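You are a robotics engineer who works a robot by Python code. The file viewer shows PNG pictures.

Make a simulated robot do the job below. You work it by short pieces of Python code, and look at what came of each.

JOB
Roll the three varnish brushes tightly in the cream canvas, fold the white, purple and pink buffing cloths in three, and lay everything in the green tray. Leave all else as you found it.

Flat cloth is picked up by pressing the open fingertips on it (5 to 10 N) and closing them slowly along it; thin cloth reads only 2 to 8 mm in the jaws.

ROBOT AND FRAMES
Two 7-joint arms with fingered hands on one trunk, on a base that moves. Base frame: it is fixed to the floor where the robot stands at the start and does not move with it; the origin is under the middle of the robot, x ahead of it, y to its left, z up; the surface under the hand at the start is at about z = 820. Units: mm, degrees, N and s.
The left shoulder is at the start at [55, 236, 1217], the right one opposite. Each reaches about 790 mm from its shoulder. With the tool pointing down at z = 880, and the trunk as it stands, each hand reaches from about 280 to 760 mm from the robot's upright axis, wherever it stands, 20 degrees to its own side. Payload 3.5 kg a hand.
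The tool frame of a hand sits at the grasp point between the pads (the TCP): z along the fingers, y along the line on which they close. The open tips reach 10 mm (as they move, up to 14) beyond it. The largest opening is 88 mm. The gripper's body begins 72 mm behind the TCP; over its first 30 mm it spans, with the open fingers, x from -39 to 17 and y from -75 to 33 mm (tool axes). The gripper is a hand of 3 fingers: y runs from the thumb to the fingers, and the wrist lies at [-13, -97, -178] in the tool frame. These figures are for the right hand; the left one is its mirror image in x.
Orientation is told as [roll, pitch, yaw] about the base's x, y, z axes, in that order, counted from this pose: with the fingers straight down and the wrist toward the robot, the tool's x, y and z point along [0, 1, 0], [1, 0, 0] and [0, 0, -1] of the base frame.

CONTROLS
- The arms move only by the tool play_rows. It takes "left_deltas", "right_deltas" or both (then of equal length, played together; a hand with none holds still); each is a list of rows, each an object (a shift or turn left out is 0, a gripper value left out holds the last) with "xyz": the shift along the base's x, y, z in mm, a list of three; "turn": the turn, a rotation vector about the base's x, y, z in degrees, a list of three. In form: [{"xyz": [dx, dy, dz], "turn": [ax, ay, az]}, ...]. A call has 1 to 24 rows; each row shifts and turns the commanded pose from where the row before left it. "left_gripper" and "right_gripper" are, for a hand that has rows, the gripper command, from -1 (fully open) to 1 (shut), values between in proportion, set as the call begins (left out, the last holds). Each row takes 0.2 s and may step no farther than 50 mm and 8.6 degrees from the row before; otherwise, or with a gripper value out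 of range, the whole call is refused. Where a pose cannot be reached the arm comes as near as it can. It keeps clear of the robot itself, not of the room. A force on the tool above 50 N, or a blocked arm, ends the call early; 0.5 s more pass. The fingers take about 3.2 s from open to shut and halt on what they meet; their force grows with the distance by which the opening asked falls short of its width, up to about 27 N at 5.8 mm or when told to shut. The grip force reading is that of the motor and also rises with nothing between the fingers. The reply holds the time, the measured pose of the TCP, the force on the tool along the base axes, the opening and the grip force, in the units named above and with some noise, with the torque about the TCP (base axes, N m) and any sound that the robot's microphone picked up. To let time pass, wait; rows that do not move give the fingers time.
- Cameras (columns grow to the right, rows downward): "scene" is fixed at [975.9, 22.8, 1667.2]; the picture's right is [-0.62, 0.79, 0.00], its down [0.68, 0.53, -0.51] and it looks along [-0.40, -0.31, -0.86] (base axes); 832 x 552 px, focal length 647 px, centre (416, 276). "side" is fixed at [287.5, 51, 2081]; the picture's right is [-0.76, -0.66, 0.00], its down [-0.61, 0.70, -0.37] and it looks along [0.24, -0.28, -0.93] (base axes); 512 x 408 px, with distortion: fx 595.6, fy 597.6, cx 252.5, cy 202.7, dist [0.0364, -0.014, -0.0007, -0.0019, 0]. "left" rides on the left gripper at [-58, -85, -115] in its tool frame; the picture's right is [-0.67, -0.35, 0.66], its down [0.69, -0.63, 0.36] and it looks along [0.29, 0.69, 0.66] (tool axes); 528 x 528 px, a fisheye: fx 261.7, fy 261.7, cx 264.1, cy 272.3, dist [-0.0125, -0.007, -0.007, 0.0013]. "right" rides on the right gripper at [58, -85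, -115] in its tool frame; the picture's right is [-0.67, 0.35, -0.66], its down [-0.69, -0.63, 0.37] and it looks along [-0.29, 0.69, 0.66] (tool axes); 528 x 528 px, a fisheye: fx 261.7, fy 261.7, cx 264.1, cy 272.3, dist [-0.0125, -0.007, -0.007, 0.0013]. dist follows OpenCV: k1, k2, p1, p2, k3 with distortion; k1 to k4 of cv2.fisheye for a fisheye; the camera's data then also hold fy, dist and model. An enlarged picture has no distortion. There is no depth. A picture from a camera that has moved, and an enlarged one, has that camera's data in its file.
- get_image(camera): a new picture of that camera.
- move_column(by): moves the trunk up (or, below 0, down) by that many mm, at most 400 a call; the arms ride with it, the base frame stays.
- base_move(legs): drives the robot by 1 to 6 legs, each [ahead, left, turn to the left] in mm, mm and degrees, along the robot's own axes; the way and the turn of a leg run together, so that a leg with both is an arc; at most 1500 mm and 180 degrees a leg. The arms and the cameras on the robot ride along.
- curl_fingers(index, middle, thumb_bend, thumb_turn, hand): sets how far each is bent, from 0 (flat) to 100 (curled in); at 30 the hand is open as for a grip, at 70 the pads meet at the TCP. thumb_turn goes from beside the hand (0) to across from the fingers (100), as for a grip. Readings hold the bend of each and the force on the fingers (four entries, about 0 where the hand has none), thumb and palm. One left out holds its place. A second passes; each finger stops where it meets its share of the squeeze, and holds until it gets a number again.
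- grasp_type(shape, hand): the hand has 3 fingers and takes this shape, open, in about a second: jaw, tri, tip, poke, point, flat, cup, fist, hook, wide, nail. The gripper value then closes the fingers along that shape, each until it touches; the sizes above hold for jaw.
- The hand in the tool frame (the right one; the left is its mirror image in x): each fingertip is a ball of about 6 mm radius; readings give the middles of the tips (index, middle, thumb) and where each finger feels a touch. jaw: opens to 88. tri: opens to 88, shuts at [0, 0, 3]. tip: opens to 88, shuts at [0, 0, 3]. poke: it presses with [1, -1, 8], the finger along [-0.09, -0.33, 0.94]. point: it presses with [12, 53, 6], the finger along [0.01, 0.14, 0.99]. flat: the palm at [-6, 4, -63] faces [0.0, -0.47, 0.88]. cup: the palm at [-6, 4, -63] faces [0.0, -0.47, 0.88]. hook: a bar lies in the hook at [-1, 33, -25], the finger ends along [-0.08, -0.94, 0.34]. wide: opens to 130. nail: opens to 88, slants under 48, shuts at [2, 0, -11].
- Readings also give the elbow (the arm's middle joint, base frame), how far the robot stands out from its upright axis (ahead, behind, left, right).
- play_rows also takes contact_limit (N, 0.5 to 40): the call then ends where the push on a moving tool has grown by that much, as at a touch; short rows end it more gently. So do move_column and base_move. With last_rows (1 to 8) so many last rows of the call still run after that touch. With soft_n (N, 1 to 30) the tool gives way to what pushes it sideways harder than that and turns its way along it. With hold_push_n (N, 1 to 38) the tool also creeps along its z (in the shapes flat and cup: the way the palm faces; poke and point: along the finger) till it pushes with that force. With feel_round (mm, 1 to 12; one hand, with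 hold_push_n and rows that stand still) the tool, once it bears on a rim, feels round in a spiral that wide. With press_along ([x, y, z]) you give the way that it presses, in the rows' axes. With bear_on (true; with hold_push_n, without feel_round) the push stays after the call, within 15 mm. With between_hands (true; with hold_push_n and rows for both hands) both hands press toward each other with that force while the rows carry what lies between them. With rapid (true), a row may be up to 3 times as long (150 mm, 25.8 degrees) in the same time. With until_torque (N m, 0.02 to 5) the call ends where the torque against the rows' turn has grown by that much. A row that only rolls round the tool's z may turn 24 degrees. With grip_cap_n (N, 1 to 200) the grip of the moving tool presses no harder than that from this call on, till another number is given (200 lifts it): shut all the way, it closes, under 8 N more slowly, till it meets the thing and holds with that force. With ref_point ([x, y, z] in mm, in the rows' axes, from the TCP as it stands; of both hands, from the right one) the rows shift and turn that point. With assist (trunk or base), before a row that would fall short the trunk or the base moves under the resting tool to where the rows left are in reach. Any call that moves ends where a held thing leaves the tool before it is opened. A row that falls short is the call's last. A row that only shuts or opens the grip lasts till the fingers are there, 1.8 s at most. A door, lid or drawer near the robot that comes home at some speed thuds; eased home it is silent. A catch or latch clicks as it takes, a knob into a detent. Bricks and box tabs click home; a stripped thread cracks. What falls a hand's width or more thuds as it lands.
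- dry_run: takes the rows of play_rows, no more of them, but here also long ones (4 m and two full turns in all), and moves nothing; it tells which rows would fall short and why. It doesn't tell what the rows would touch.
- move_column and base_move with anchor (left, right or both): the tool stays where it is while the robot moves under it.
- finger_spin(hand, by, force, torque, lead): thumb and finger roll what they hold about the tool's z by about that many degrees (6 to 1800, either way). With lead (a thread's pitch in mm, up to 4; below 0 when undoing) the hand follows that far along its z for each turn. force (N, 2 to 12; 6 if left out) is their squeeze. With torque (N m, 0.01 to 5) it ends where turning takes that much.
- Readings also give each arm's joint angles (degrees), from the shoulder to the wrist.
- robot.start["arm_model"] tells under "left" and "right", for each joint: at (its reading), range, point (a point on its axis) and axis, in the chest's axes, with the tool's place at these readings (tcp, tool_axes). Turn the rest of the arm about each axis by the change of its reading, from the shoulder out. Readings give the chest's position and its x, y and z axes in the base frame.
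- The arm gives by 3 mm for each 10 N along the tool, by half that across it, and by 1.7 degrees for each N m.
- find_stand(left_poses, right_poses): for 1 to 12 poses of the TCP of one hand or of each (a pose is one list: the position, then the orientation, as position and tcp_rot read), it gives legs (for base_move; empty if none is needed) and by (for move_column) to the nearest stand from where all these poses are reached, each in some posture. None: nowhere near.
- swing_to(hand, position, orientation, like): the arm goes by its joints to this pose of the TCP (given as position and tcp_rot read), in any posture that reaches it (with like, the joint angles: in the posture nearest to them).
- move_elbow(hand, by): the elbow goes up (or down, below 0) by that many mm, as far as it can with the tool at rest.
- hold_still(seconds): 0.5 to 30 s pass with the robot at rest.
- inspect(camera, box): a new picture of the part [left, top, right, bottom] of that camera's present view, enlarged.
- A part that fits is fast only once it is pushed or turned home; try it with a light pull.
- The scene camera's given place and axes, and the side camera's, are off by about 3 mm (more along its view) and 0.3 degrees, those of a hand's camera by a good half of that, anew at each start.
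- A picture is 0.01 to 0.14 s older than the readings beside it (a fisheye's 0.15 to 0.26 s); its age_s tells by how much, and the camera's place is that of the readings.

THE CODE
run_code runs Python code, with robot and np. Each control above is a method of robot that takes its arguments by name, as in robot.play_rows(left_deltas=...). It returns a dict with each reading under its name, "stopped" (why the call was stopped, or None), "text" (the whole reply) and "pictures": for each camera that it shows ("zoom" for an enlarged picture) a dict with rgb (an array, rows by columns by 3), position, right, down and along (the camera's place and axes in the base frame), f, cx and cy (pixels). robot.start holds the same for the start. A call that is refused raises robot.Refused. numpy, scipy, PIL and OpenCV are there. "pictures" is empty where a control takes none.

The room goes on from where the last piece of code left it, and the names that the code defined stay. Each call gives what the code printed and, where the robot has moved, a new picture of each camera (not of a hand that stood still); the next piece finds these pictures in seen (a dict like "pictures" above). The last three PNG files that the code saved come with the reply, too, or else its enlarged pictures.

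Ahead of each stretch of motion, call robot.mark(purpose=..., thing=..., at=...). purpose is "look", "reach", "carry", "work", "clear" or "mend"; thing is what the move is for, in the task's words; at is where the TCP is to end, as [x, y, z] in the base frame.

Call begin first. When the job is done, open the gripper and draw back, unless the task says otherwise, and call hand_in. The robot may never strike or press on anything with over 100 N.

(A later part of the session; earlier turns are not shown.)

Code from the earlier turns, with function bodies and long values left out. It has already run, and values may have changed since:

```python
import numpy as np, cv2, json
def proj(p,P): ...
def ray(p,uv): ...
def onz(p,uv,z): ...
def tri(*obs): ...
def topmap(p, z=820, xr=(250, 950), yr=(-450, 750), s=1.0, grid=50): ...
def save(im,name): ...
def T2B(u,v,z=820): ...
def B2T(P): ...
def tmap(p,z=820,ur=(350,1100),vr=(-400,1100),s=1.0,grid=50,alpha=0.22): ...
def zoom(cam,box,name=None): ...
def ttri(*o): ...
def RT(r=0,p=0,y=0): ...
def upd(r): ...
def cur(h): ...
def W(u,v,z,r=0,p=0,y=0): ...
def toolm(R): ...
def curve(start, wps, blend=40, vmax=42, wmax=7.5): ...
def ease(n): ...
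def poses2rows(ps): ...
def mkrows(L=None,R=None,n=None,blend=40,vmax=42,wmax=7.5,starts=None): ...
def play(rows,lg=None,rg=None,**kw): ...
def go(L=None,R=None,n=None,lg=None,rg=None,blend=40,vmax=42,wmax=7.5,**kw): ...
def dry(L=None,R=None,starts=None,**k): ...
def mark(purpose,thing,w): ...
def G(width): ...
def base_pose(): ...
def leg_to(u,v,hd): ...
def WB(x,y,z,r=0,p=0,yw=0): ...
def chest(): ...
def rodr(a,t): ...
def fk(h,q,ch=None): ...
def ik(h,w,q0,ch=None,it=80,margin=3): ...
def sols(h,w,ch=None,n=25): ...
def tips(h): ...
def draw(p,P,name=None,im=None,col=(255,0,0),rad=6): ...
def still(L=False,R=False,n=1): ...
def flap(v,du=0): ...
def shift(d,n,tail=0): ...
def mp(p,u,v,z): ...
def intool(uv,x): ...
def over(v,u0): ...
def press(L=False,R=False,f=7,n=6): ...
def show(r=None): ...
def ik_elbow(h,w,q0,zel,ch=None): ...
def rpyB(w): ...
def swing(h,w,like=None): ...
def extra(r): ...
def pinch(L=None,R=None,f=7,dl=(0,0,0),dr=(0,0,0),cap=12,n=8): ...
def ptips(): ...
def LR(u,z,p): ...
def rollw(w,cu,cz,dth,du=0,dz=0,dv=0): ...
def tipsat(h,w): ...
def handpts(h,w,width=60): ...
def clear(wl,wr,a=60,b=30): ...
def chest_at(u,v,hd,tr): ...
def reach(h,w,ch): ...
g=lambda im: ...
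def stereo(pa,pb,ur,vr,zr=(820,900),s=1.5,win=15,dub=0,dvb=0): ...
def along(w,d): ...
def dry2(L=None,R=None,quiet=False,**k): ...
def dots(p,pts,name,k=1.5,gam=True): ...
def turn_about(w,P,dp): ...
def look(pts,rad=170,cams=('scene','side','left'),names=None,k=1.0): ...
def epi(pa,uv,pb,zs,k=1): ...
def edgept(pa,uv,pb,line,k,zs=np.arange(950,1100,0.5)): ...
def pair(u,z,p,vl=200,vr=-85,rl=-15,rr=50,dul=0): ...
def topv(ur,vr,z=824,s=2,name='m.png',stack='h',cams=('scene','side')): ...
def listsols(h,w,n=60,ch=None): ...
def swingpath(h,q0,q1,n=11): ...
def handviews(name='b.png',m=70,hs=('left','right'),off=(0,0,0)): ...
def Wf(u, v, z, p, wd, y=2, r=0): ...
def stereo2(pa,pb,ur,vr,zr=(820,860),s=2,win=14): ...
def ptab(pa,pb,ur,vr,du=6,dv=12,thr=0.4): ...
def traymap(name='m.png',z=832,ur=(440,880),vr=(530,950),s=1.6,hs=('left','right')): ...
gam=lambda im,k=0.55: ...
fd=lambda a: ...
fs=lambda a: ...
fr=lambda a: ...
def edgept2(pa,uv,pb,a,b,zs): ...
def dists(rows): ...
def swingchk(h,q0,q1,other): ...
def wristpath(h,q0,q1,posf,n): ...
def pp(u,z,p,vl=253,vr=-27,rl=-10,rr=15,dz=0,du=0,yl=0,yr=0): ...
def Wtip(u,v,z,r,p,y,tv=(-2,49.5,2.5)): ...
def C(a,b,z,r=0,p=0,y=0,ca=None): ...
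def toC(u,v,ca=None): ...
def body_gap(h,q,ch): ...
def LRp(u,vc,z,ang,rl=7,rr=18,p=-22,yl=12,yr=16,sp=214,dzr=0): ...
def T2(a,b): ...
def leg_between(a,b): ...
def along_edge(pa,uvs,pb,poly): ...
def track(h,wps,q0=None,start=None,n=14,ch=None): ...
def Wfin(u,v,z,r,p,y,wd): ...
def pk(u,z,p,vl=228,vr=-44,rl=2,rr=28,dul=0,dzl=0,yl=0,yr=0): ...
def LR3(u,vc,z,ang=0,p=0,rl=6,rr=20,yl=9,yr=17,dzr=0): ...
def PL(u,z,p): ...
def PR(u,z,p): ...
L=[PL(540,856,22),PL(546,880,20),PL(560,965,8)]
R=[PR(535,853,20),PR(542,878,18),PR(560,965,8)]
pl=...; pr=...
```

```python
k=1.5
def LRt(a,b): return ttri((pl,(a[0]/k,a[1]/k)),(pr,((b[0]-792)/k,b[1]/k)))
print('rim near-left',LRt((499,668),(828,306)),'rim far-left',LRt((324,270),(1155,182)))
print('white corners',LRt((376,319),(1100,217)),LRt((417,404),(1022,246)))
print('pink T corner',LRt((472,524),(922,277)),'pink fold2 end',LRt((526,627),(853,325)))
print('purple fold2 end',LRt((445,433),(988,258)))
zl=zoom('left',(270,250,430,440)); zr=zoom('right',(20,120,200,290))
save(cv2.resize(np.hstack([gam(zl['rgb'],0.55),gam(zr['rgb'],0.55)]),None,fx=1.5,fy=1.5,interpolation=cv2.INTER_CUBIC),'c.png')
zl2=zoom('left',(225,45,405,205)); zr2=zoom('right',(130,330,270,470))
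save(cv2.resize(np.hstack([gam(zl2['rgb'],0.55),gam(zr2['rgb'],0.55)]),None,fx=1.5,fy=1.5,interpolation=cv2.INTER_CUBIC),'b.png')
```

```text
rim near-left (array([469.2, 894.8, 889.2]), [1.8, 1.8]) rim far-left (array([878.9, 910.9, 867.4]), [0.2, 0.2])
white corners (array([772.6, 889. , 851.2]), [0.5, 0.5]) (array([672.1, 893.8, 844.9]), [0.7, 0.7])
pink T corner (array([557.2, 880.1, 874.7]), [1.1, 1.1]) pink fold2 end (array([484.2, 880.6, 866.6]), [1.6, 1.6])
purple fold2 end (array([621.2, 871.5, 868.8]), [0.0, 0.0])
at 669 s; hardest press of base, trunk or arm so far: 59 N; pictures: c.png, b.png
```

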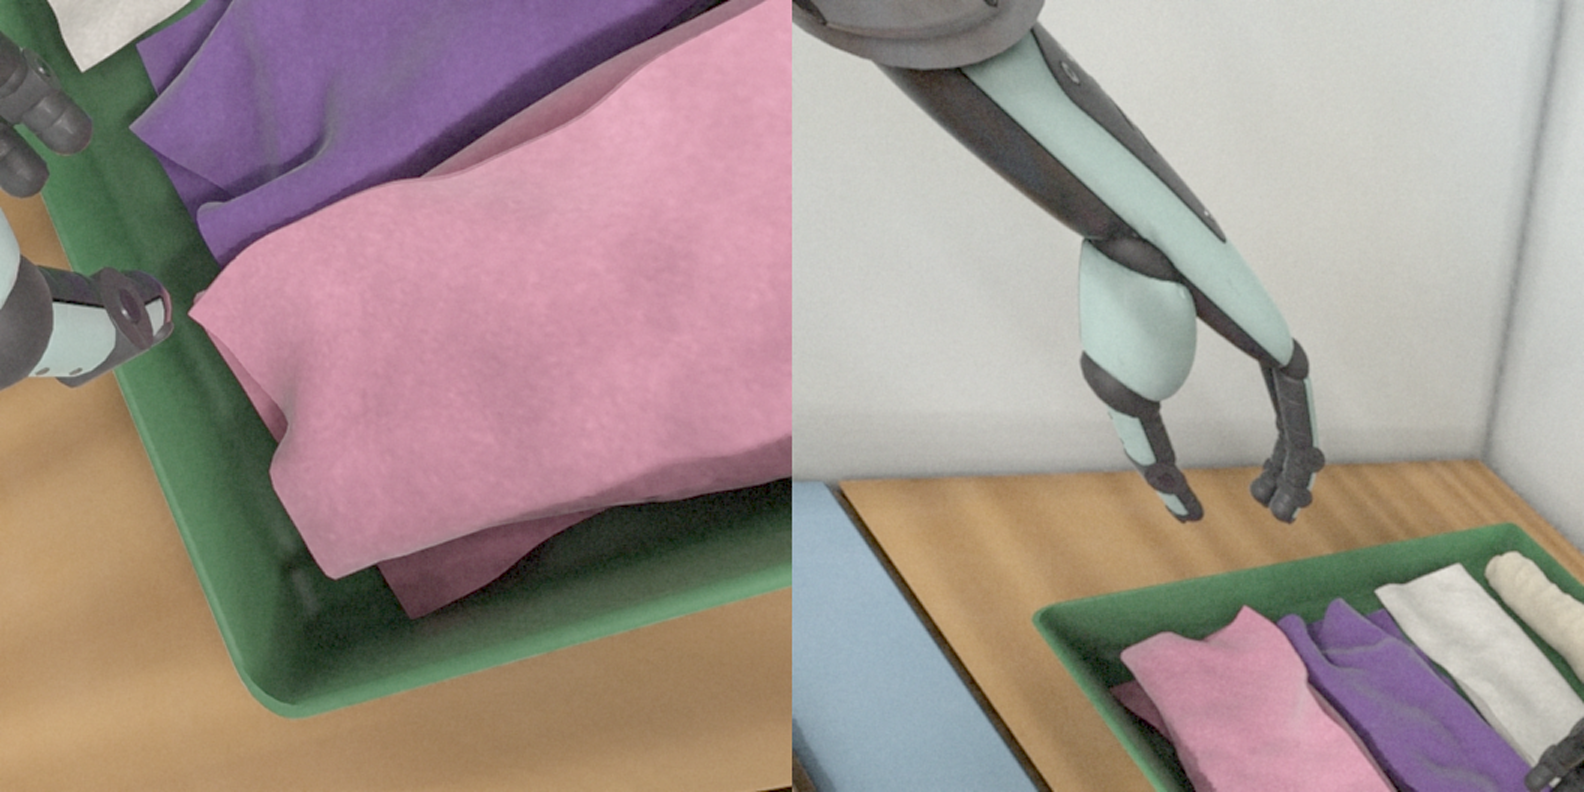

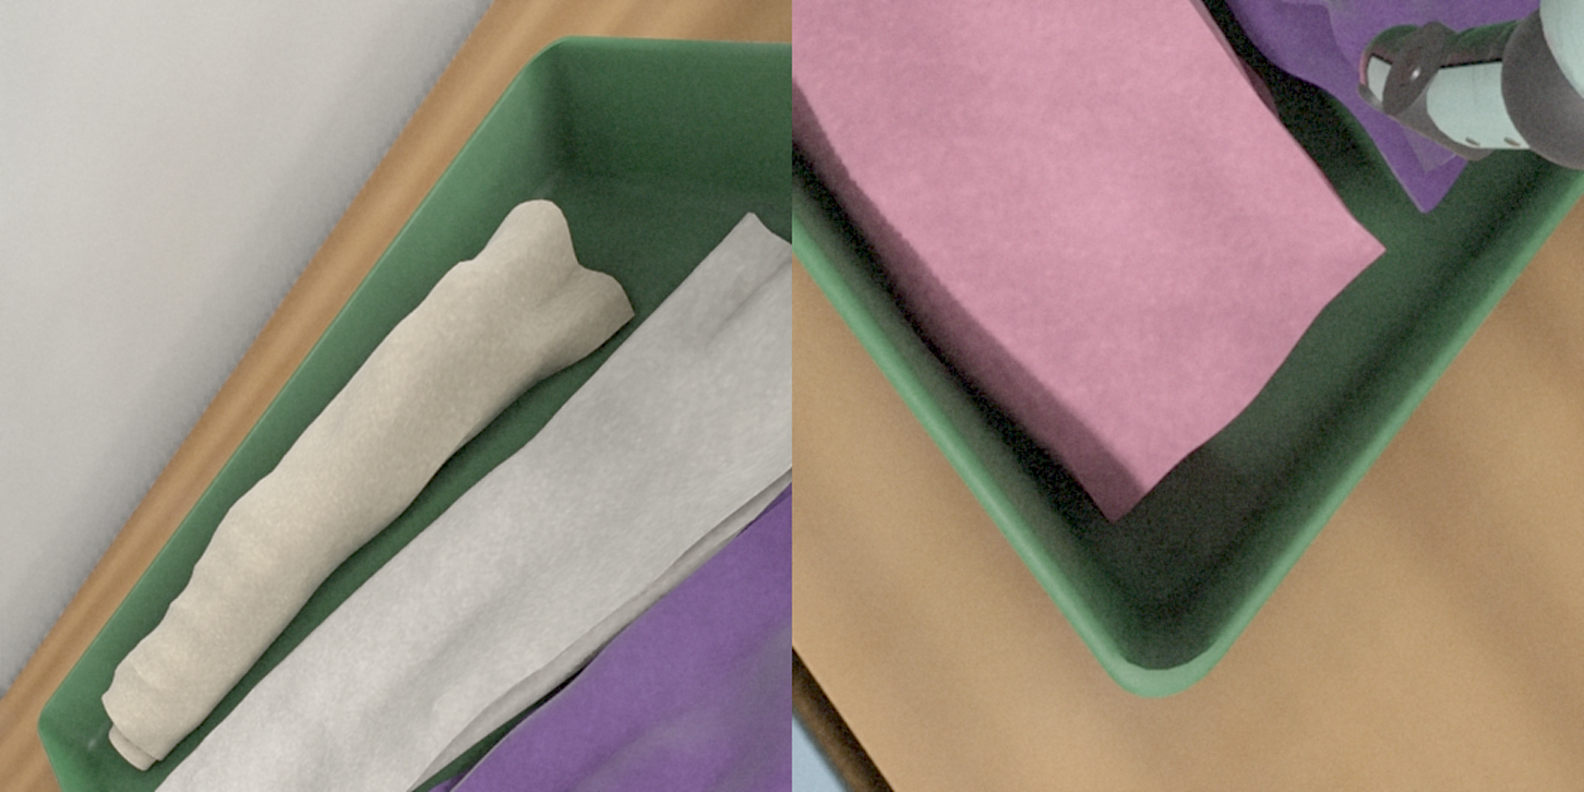

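```python
def zoom_at(cam,P,rad):
    p=robot.get_image(camera=cam)['pictures'][cam]; c=proj(p,T2B(*P)); d=np.linalg.norm(T2B(*P)-np.array(p['position'])); m=rad*p['f']/d
    m=min(m,c[0],c[1],528-c[0],528-c[1]) if min(c[0],c[1],528-c[0],528-c[1])>25 else m
    return zoom(cam,(max(0,c[0]-m),max(0,c[1]-m),min(528,c[0]+m),min(528,c[1]+m)))
def heights(u0,v0,ur,vr):
    a=zoom_at('left',(u0,v0,850),85); b=zoom_at('right',(u0,v0,850),85)
    Z,Cc=stereo2(a,b,ur,vr,zr=(822,885),s=2,win=22)
    vs=range(vr[1]-8,vr[0],-14); print('   ',*['%4d'%v for v in vs])
    for u in range(ur[1]-6,ur[0],-12): print(u,*[('%4d'%Z[int((ur[1]-u)*2),int((vr[1]-v)*2)] if Cc[int((ur[1]-u)*2),int((vr[1]-v)*2)]>0.5 else '   .') for v in vs])
print('pink left'); heights(515,835,(470,565),(780,890))
print('pink mid'); heights(515,735,(470,565),(690,790))
print('purple left'); heights(610,830,(565,655),(770,880))
print('purple mid'); heights(610,710,(565,655),(655,770))
print('white'); heights(715,800,(665,775),(745,860))
```

```text
pink left
     882  868  854  840  826  812  798  784
559    .  884  884  858  861  864  867  871
547    .  863    .    .  867  868  861  859
535  854  854    .    .    .    .    .    .
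523    .    .    .    .    .    .    .    .
511  867  868  868    .    .    .    .  855
499  864  864    .    .  858  858  858  856
487  860  860  862  872  882  856  856  856
475  858  859  850  846  845  845  849  855
pink mid
     782  768  754  740  726  712  698
559    .    .    .  830  822  824  828
547    .    .    .    .  830  840  835
535    .    .    .    .    .  884  879
523    .    .    .    .    .    .    .
511  855    .  858    .    .    .    .
499  855  856  857  858  858  860  862
487  857  858  858  859  860  861    .
475  856  856  872  857  844  845  847
purple left
     872  858  844  830  816  802  788  774
649  851  851    .    .  855  857  859  860
637    .    .    .    .  863  872    .    .
625    .  878  873  870  870    .    .    .
613  864    .  881  878    .    .    .    .
601  845  845    .    .    .    .    .    .
589  822  822    .    .    .    .    .    .
577  822  828  835  841  846  853  855  856
purple mid
     762  748  734  720  706  692  678  664
649  853  846  845  845  845  852  851  855
637  860  859  857  855  856  864  863  864
625    .  874    .    .    .    .    .  840
613    .    .    .    .    .    .    .  844
601    .    .    .    .    .    .    .    .
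589    .    .    .    .    .    .    .    .
577  822  822  826  843  843  842    .    .
white
     852  838  824  810  796  782  768  754
769  850  852  853  854  858  853  853  854
757  856  855  855  856  857  855  856  856
745  846  846  847  846  863  861  860  859
733  842  842  842  841  842  842  843  843
721  839  837  837  837  838  840  840  839
709  836  835  835  835  837  839  838  838
697  836  836  836  837  840  841  841    .
685  822  822  837    .  842  843  822  850
673  822  834  834  834  840  840  827  827
at 669 s; hardest press of base, trunk or arm so far: 59 N; pictures: 1285_zoom.png, 1287_zoom.png, 1289_zoom.png
```

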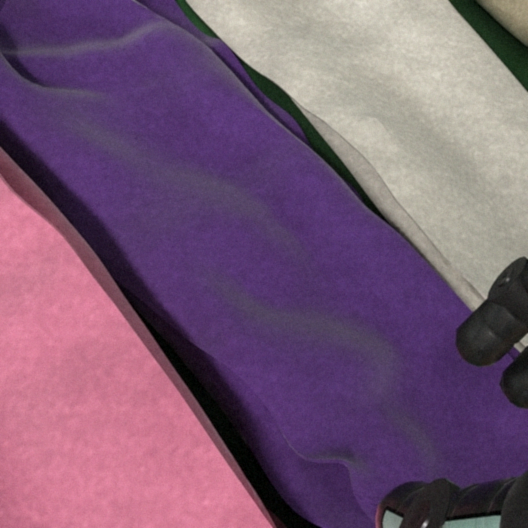

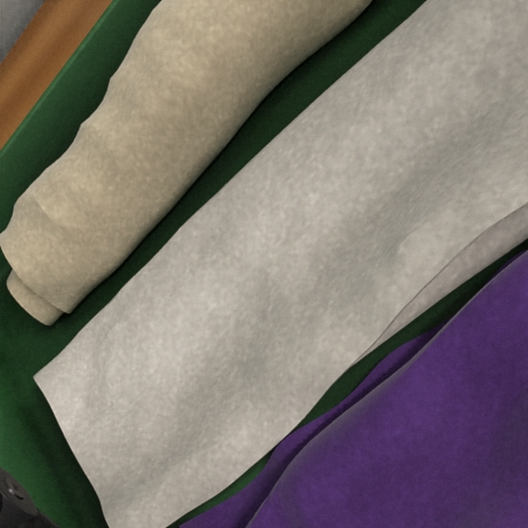

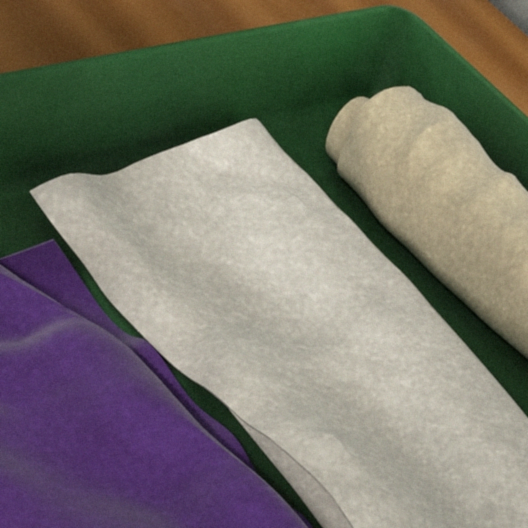

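```python
before=robot.get_image(camera='right')['pictures']['right']; zb=zoom('right',(30,165,150,275))
Lw=W(521,846,838,0,1,4)
mark('work','pink cloth',Lw)
if dry2(L=[W(524,846,890,2,3,5),Lw],n=9):
    r=go(L=[W(524,846,890,2,3,5),Lw],n=10,lg=G(50),blend=15)
    r=press(True,False,f=8,n=5); show(r); ptips()
    zm=zoom('right',(30,165,150,275))
    mark('reach','purple cloth',W(612,838,905))
    r=go(L=[W(521,846,885,0,1,4),W(600,838,925,2,0,4)],n=8,blend=20); show(r)
    za=zoom('right',(30,165,150,275))
    save(np.hstack([gam(z['rgb'],0.55) for z in (zb,zm,za)]),'c.png')
```

```text
9 rows: every row is in reach
left T [520.9 845.7 837.6] rpy [0.4 0.5 4.1] F [ 2.  -0.3  7.4] w 49.4 gf 0.1 elb [178. 702. 977.]
right T [559.5 618.5 965.1] rpy [20.   8.4 16.8] F [ 1.6  0.5 -0.4] w 30.4 gf 0.1 elb [ 516.  238. 1154.]
left [[552.0, 843.4, 835.1], [550.3, 856.4, 834.7], [489.8, 843.1, 835.9]]
right [[577.2, 629.7, 961.2], [580.3, 616.7, 956.3], [538.3, 612.4, 966.4]]
left T [600.1 838.1 922.3] rpy [1.6 0.7 3.9] F [-1.6  0.8  0.8] w 49.1 gf 0.1 elb [ 264.  693. 1032.]
right T [559.8 619.  965.1] rpy [19.9  8.4 16.8] F [ 0.3  0.8 -0.7] w 30.4 gf 0.0 elb [ 516.  238. 1155.]
at 675 s; hardest press of base, trunk or arm so far: 59 N; pictures: scene, left, side, c.png
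```

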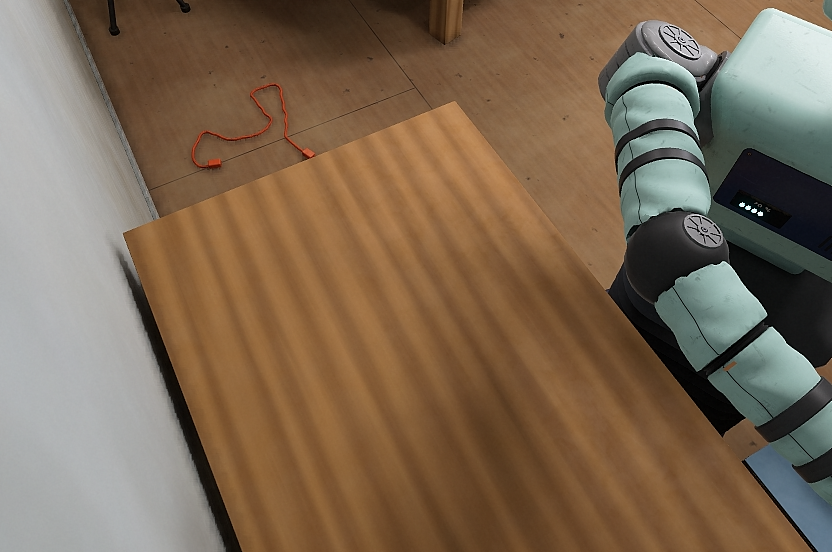

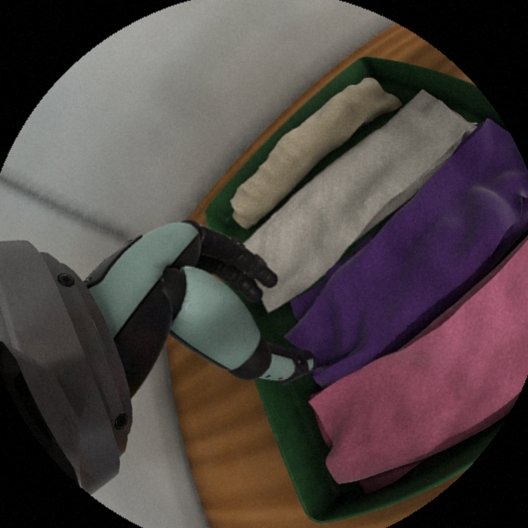

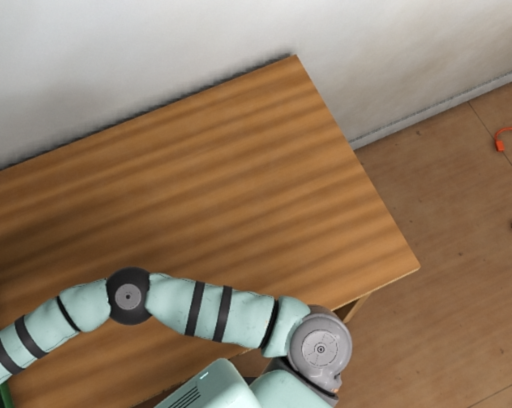

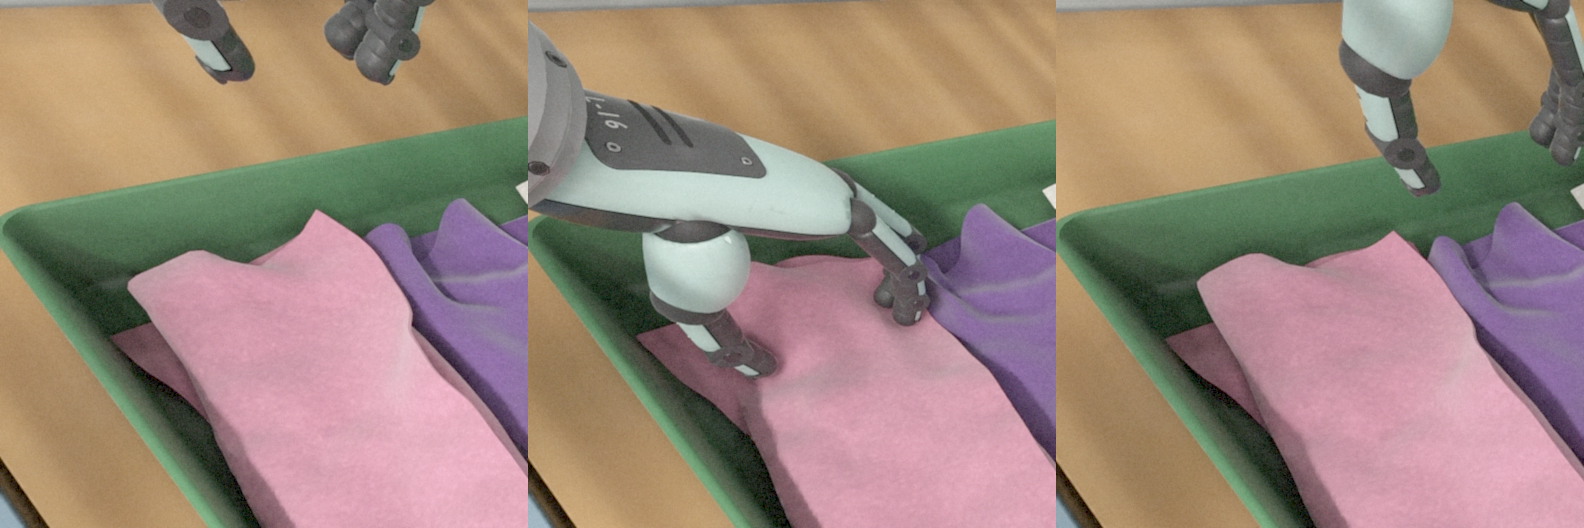

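```python
from PIL import Image
a=robot.get_image(camera="left"); b=robot.get_image(camera="right")
A=a["pictures"]["left"]["rgb"]; B=b["pictures"]["right"]["rgb"]
im=np.hstack([A,B]).astype(np.uint8)
Image.fromarray(im).resize((im.shape[1]*3//2,im.shape[0]*3//2),Image.LANCZOS).save("now_hands.png")
print(b["text"])
```

```text
taken
at 675 s; hardest press of base, trunk or arm so far: 59 N; pictures: now_hands.png
```

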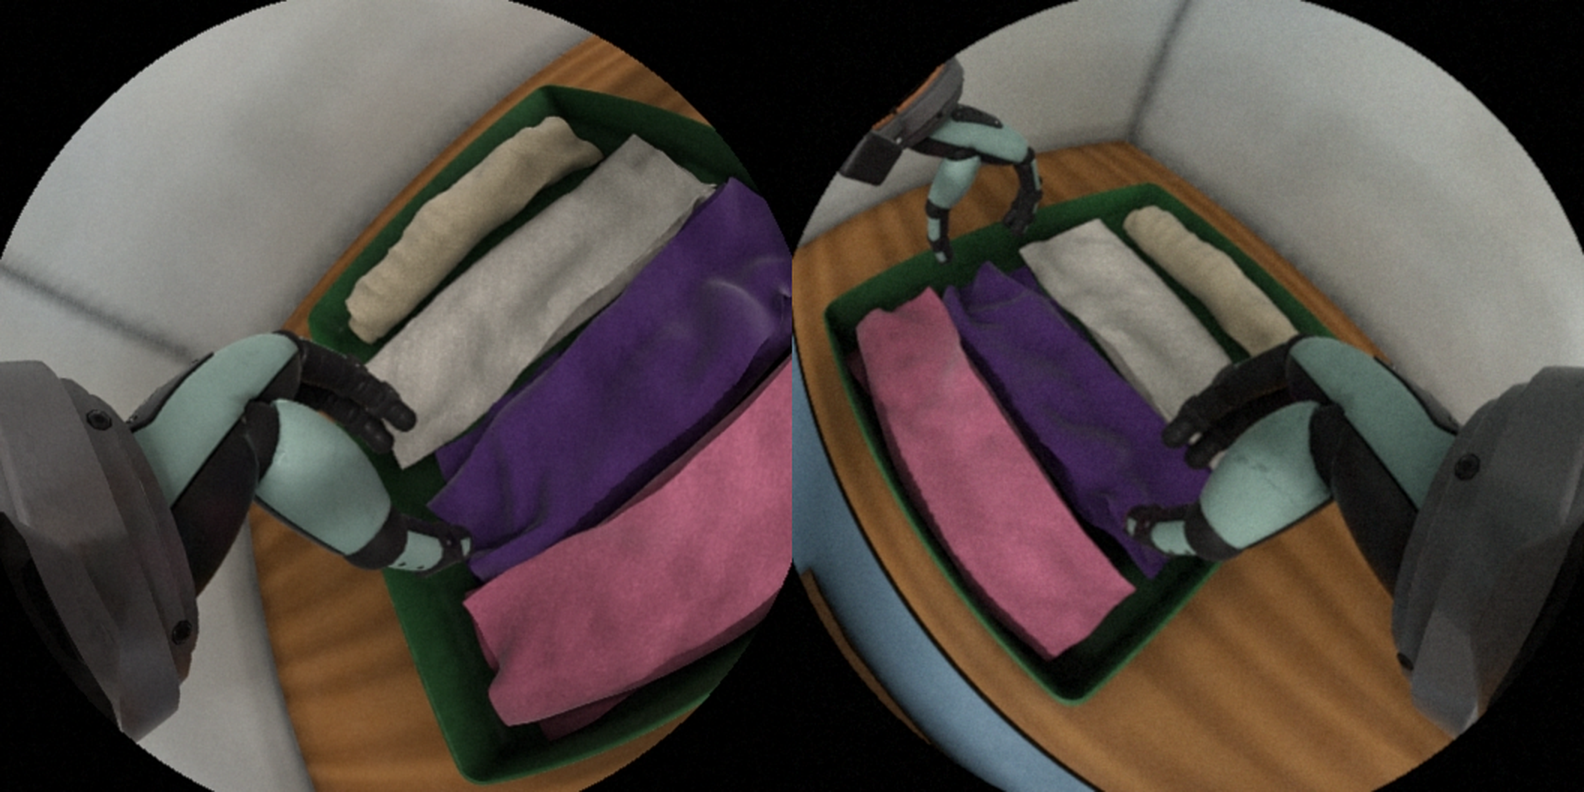

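```python
out=traymap(name='fin0.png',z=850,ur=(420,880),vr=(530,950))
r=robot.inspect(camera="right",box=[40,130,240,330])
Image.fromarray((255*(r['pictures']['zoom']['rgb']/255.)**0.7).astype(np.uint8)).save('fin0z.png')
r=robot.inspect(camera="left",box=[240,230,440,430])
Image.fromarray((255*(r['pictures']['zoom']['rgb']/255.)**0.7).astype(np.uint8)).save('fin0y.png')
```

```text
at 675 s; hardest press of base, trunk or arm so far: 59 N; pictures: fin0.png, fin0z.png, fin0y.png
```

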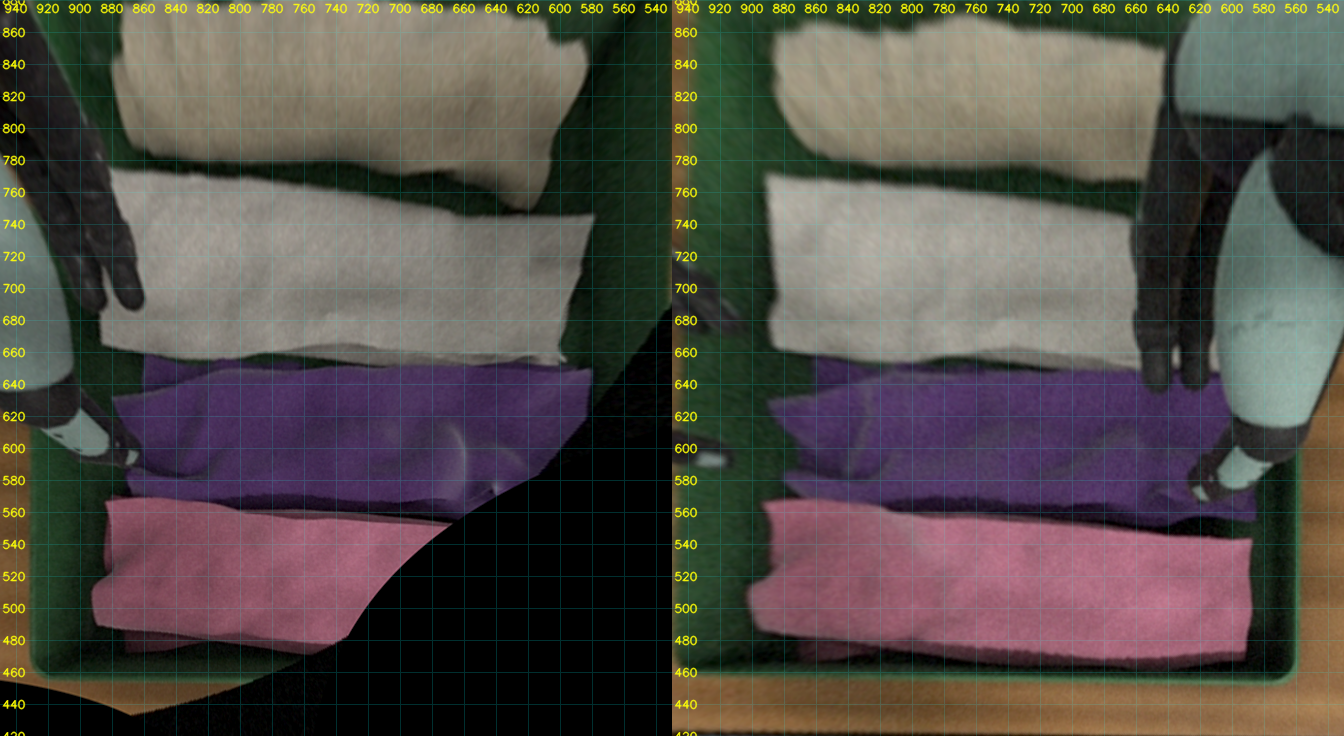

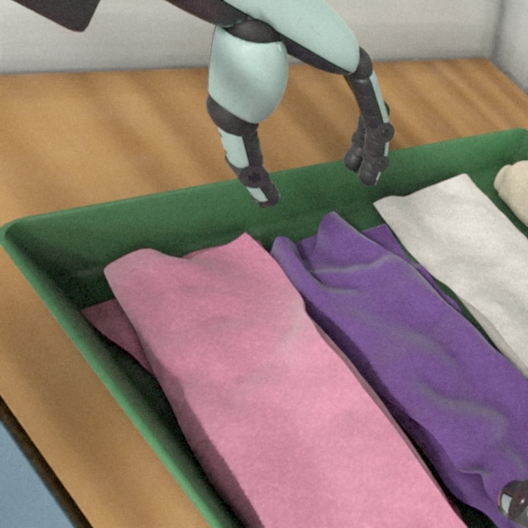

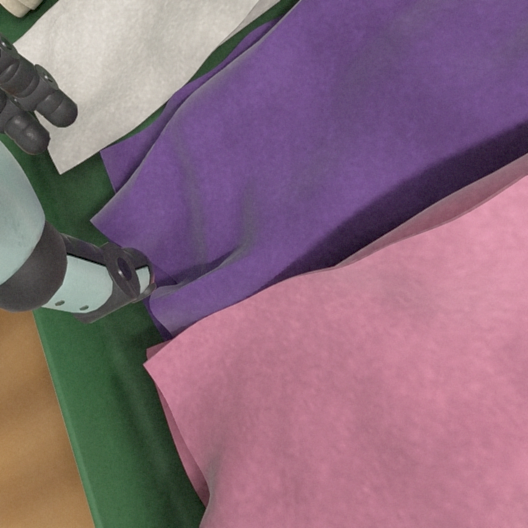

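```python
tgt=W(605,848,838,0,1,4)
mark('work','purple cloth',tgt)
r=go(L=W(605,848,848,0,1,4))
show(r)
r=press(True,False,f=8,n=6)
show(r)
```

```text
left T [605.  848.8 848. ] rpy [0.1 0.4 3.8] F [0.7 1.3 2.8] w 49.1 gf 0.1 elb [ 276.  679. 1008.]
right T [559.7 619.1 965.2] rpy [20.   8.4 16.8] F [ 0.4  0.7 -1.3] w 30.4 gf 0.0 elb [ 516.  238. 1155.]
left T [605.1 848.6 841.3] rpy [0.1 0.5 3.9] F [2.  0.4 4.1] w 49.1 gf 0.1 elb [ 277.  678. 1006.]
right T [559.7 619.  965.1] rpy [20.   8.4 16.8] F [ 1.4  1.  -1.2] w 30.4 gf 0.0 elb [ 516.  238. 1155.]
at 677 s; hardest press of base, trunk or arm so far: 59 N; pictures: scene, left, side
```

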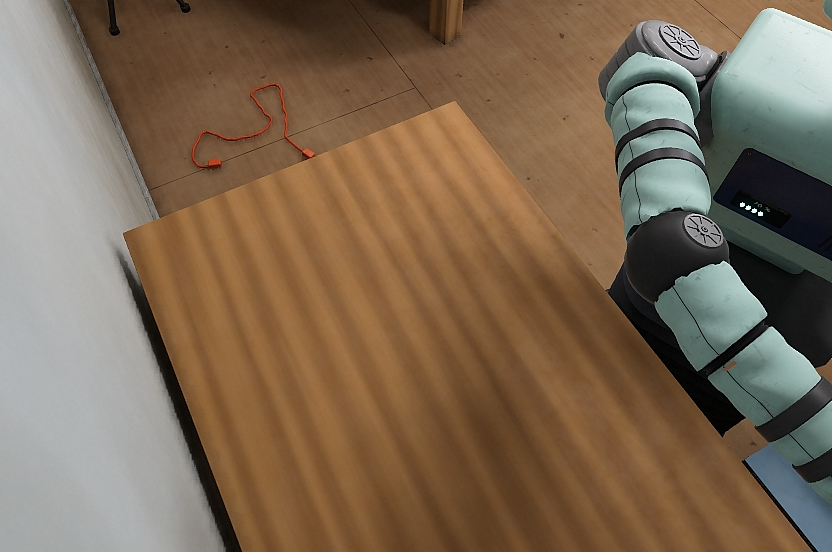

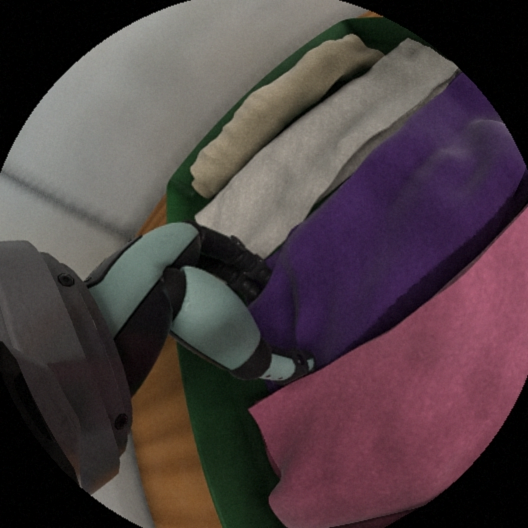

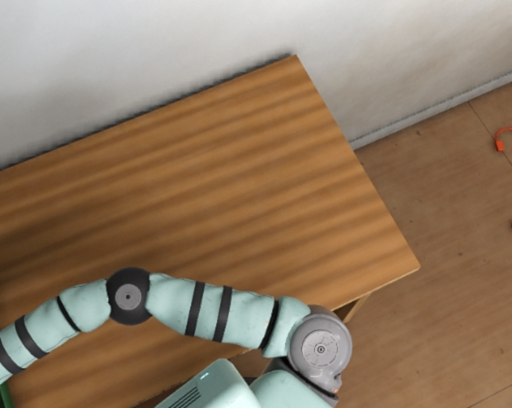

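```python
Lw=[W(605,848,900,0,1,4),W(590,845,980,0,1,6),W(545,835,1060,0,0,10)]
Rw=[W(520,600,1060,15,6,17)]
try:
    print(dry2(Lw,Rw,n=9))
except Exception as e:
    print('err',e)
```

```text
9 rows: right hand would fall short: row 8, 9 (row 8: the arm would meet the robot's body; short by 8.0 mm and 0.0 degrees; the last pose is in reach with the trunk moved by 50.0 mm; with assist the robot looks for a place from which the rows are in reach)
False
at 677 s; hardest press of base, trunk or arm so far: 59 N; pictures: scene, side
```

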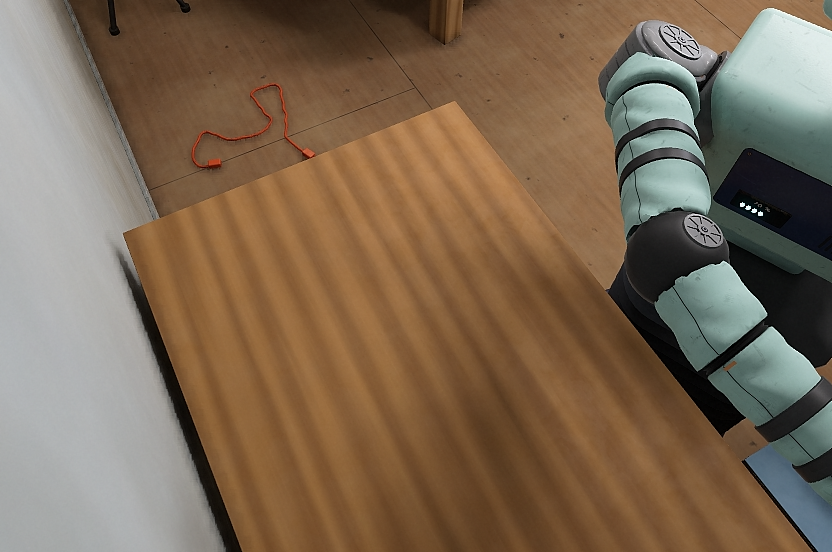

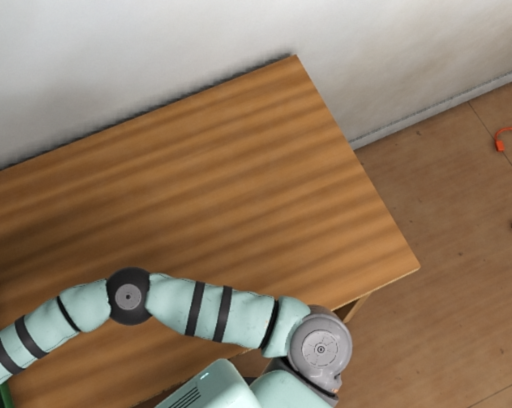

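```python
Lw=[W(605,848,900,0,1,4),W(570,840,985,0,1,7)]
Rw=[W(545,605,990,18,7,17)]
ok=dry2(Lw,Rw,n=8)
if ok:
    mark('clear','purple cloth',W(570,840,1095))
    r=go(Lw,Rw,n=8,lg=-1,rg=-1); show(r)
    if not r['stopped']:
        r=robot.move_column(by=110); print(r['text'])
    out=traymap(name='fin1.png',z=848,ur=(420,900),vr=(530,950))
```

```text
8 rows: every row is in reach
left T [569.3 839.5 984.7] rpy [0.3 1.2 7.1] F [ 0.3 -0.5 -0.9] w 80.4 gf 0.0 elb [ 242.  706. 1054.]
right T [545.2 605.6 990.1] rpy [18.   6.9 16.9] F [ 1.2  1.1 -1.1] w 80.8 gf 0.0 elb [ 520.  229. 1177.]
t: 681.3
left_position: [857.6, 544.8, 1093.3]
left_tcp_rot: [-0.1, 1.4, -16.4]
left_wrist_force: [-0.6, 0.5, -1.0]
left_torque: [-0.28, -0.08, 0.05]
left_width: 80.4
left_finger_force: 0.0
left_shape: jaw
left_bend: [31.0, 30.0, 34.0, 97.0]
left_finger forces: [0.1, 0.1, 0.0, 0.0, 0.1, 0.1]
left_fingertips: [[-5.4, 49.0, 2.6], [10.4, 50.4, 2.9], [-0.2, -51.2, 1.7]]
left_joint angles: [72.0, 49.5, -13.0, 40.0, 87.8, -95.2, 2.4]
left_elbow: [503.0, 507.0, 1192.0]
right_position: [741.9, 339.0, 1098.5]
right_tcp_rot: [17.7, 6.7, -6.4]
right_wrist_force: [2.6, -1.5, -0.9]
right_torque: [0.3, 0.08, 0.18]
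right_width: 80.8
right_finger_force: 0.0
right_shape: jaw
right_bend: [31.0, 30.0, 34.0, 97.0]
right_finger forces: [0.1, 0.1, 0.0, 0.0, 0.0, 0.0]
right_fingertips: [[5.6, 49.5, 1.8], [-9.1, 49.6, 3.8], [0.3, -50.4, 0.6]]
right_joint angles: [101.8, -5.6, -56.2, 43.1, 79.8, -92.3, 109.9]
right_elbow: [523.0, 27.0, 1233.0]
trunk travel left (down, up): [-284.0, 171.0]
robot x, y, heading: [206.2, 102.2, 1.4]
stands out: [730.0, 260.0, 530.0, 310.0]
chest position: [204.1, 102.6, 1207.5]
chest axes: [[0.9963, 0.0212, -0.0833], [-0.0214, 0.9998, -0.0022], [0.0833, 0.004, 0.9965]]
hardest press of base, trunk or arm so far: 59 N
stops so far: 3
at 682 s; hardest press of base, trunk or arm so far: 59 N; pictures: scene, right, left, side, fin1.png
```

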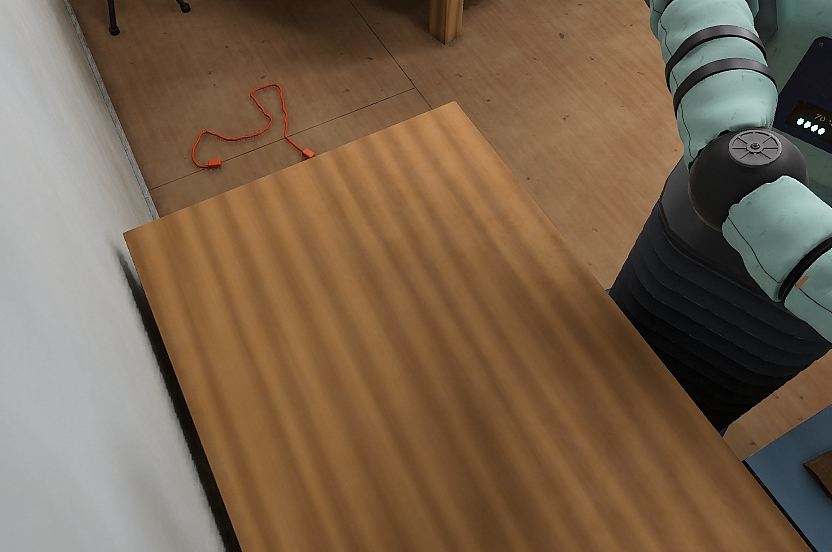

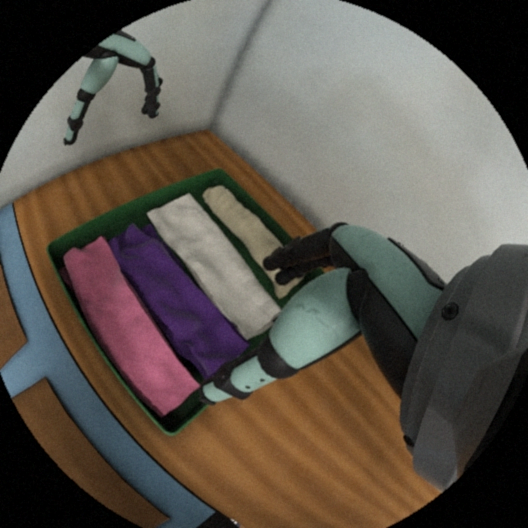

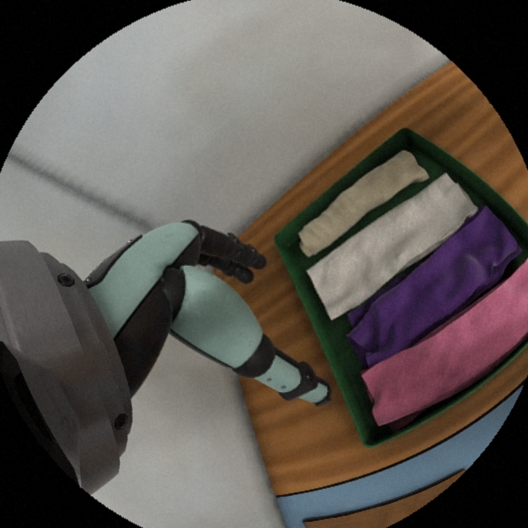

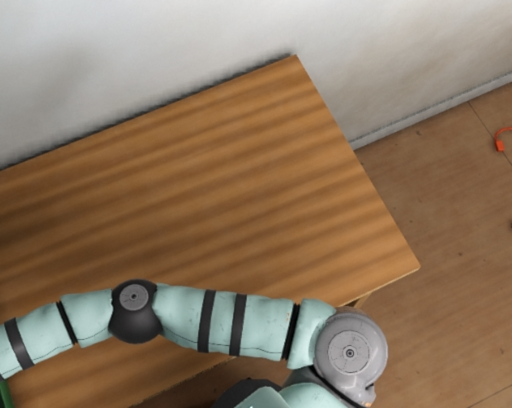

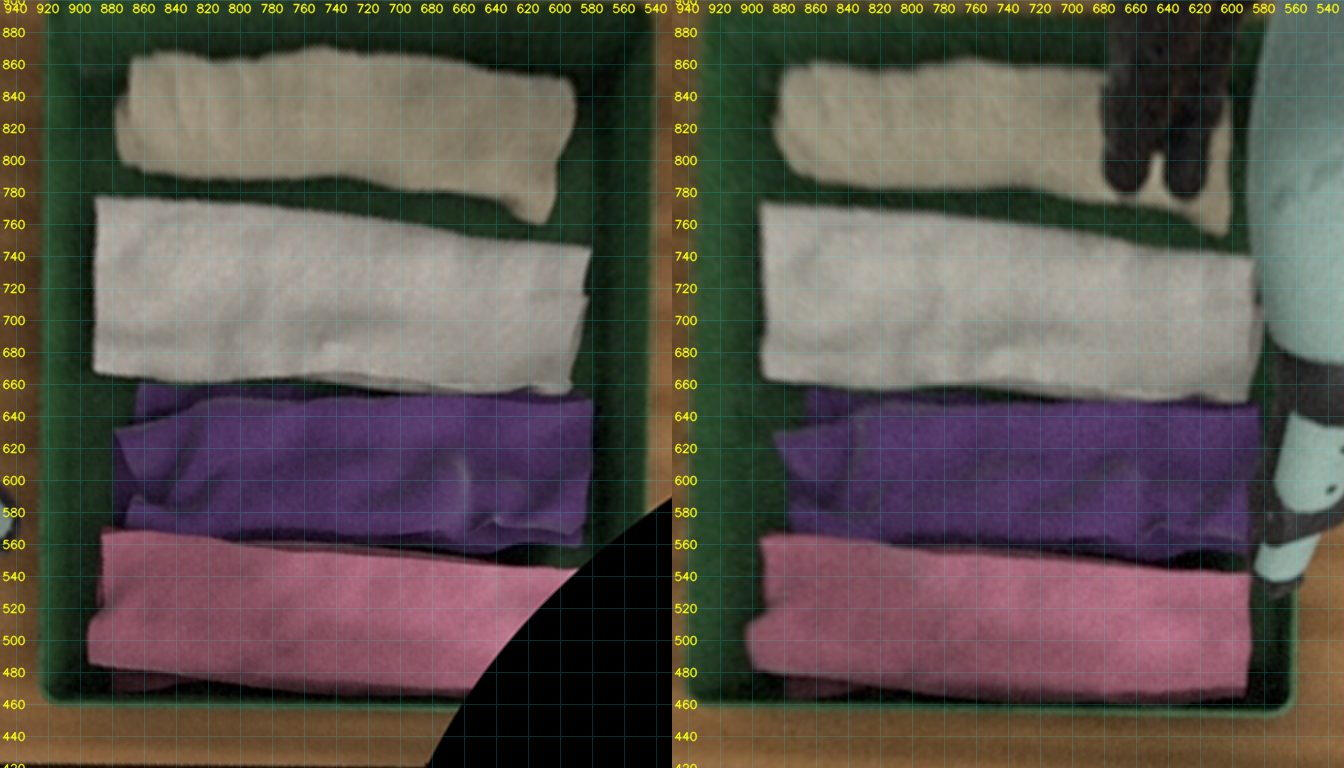

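Request:
hand_in()

```text
Handed in.
```

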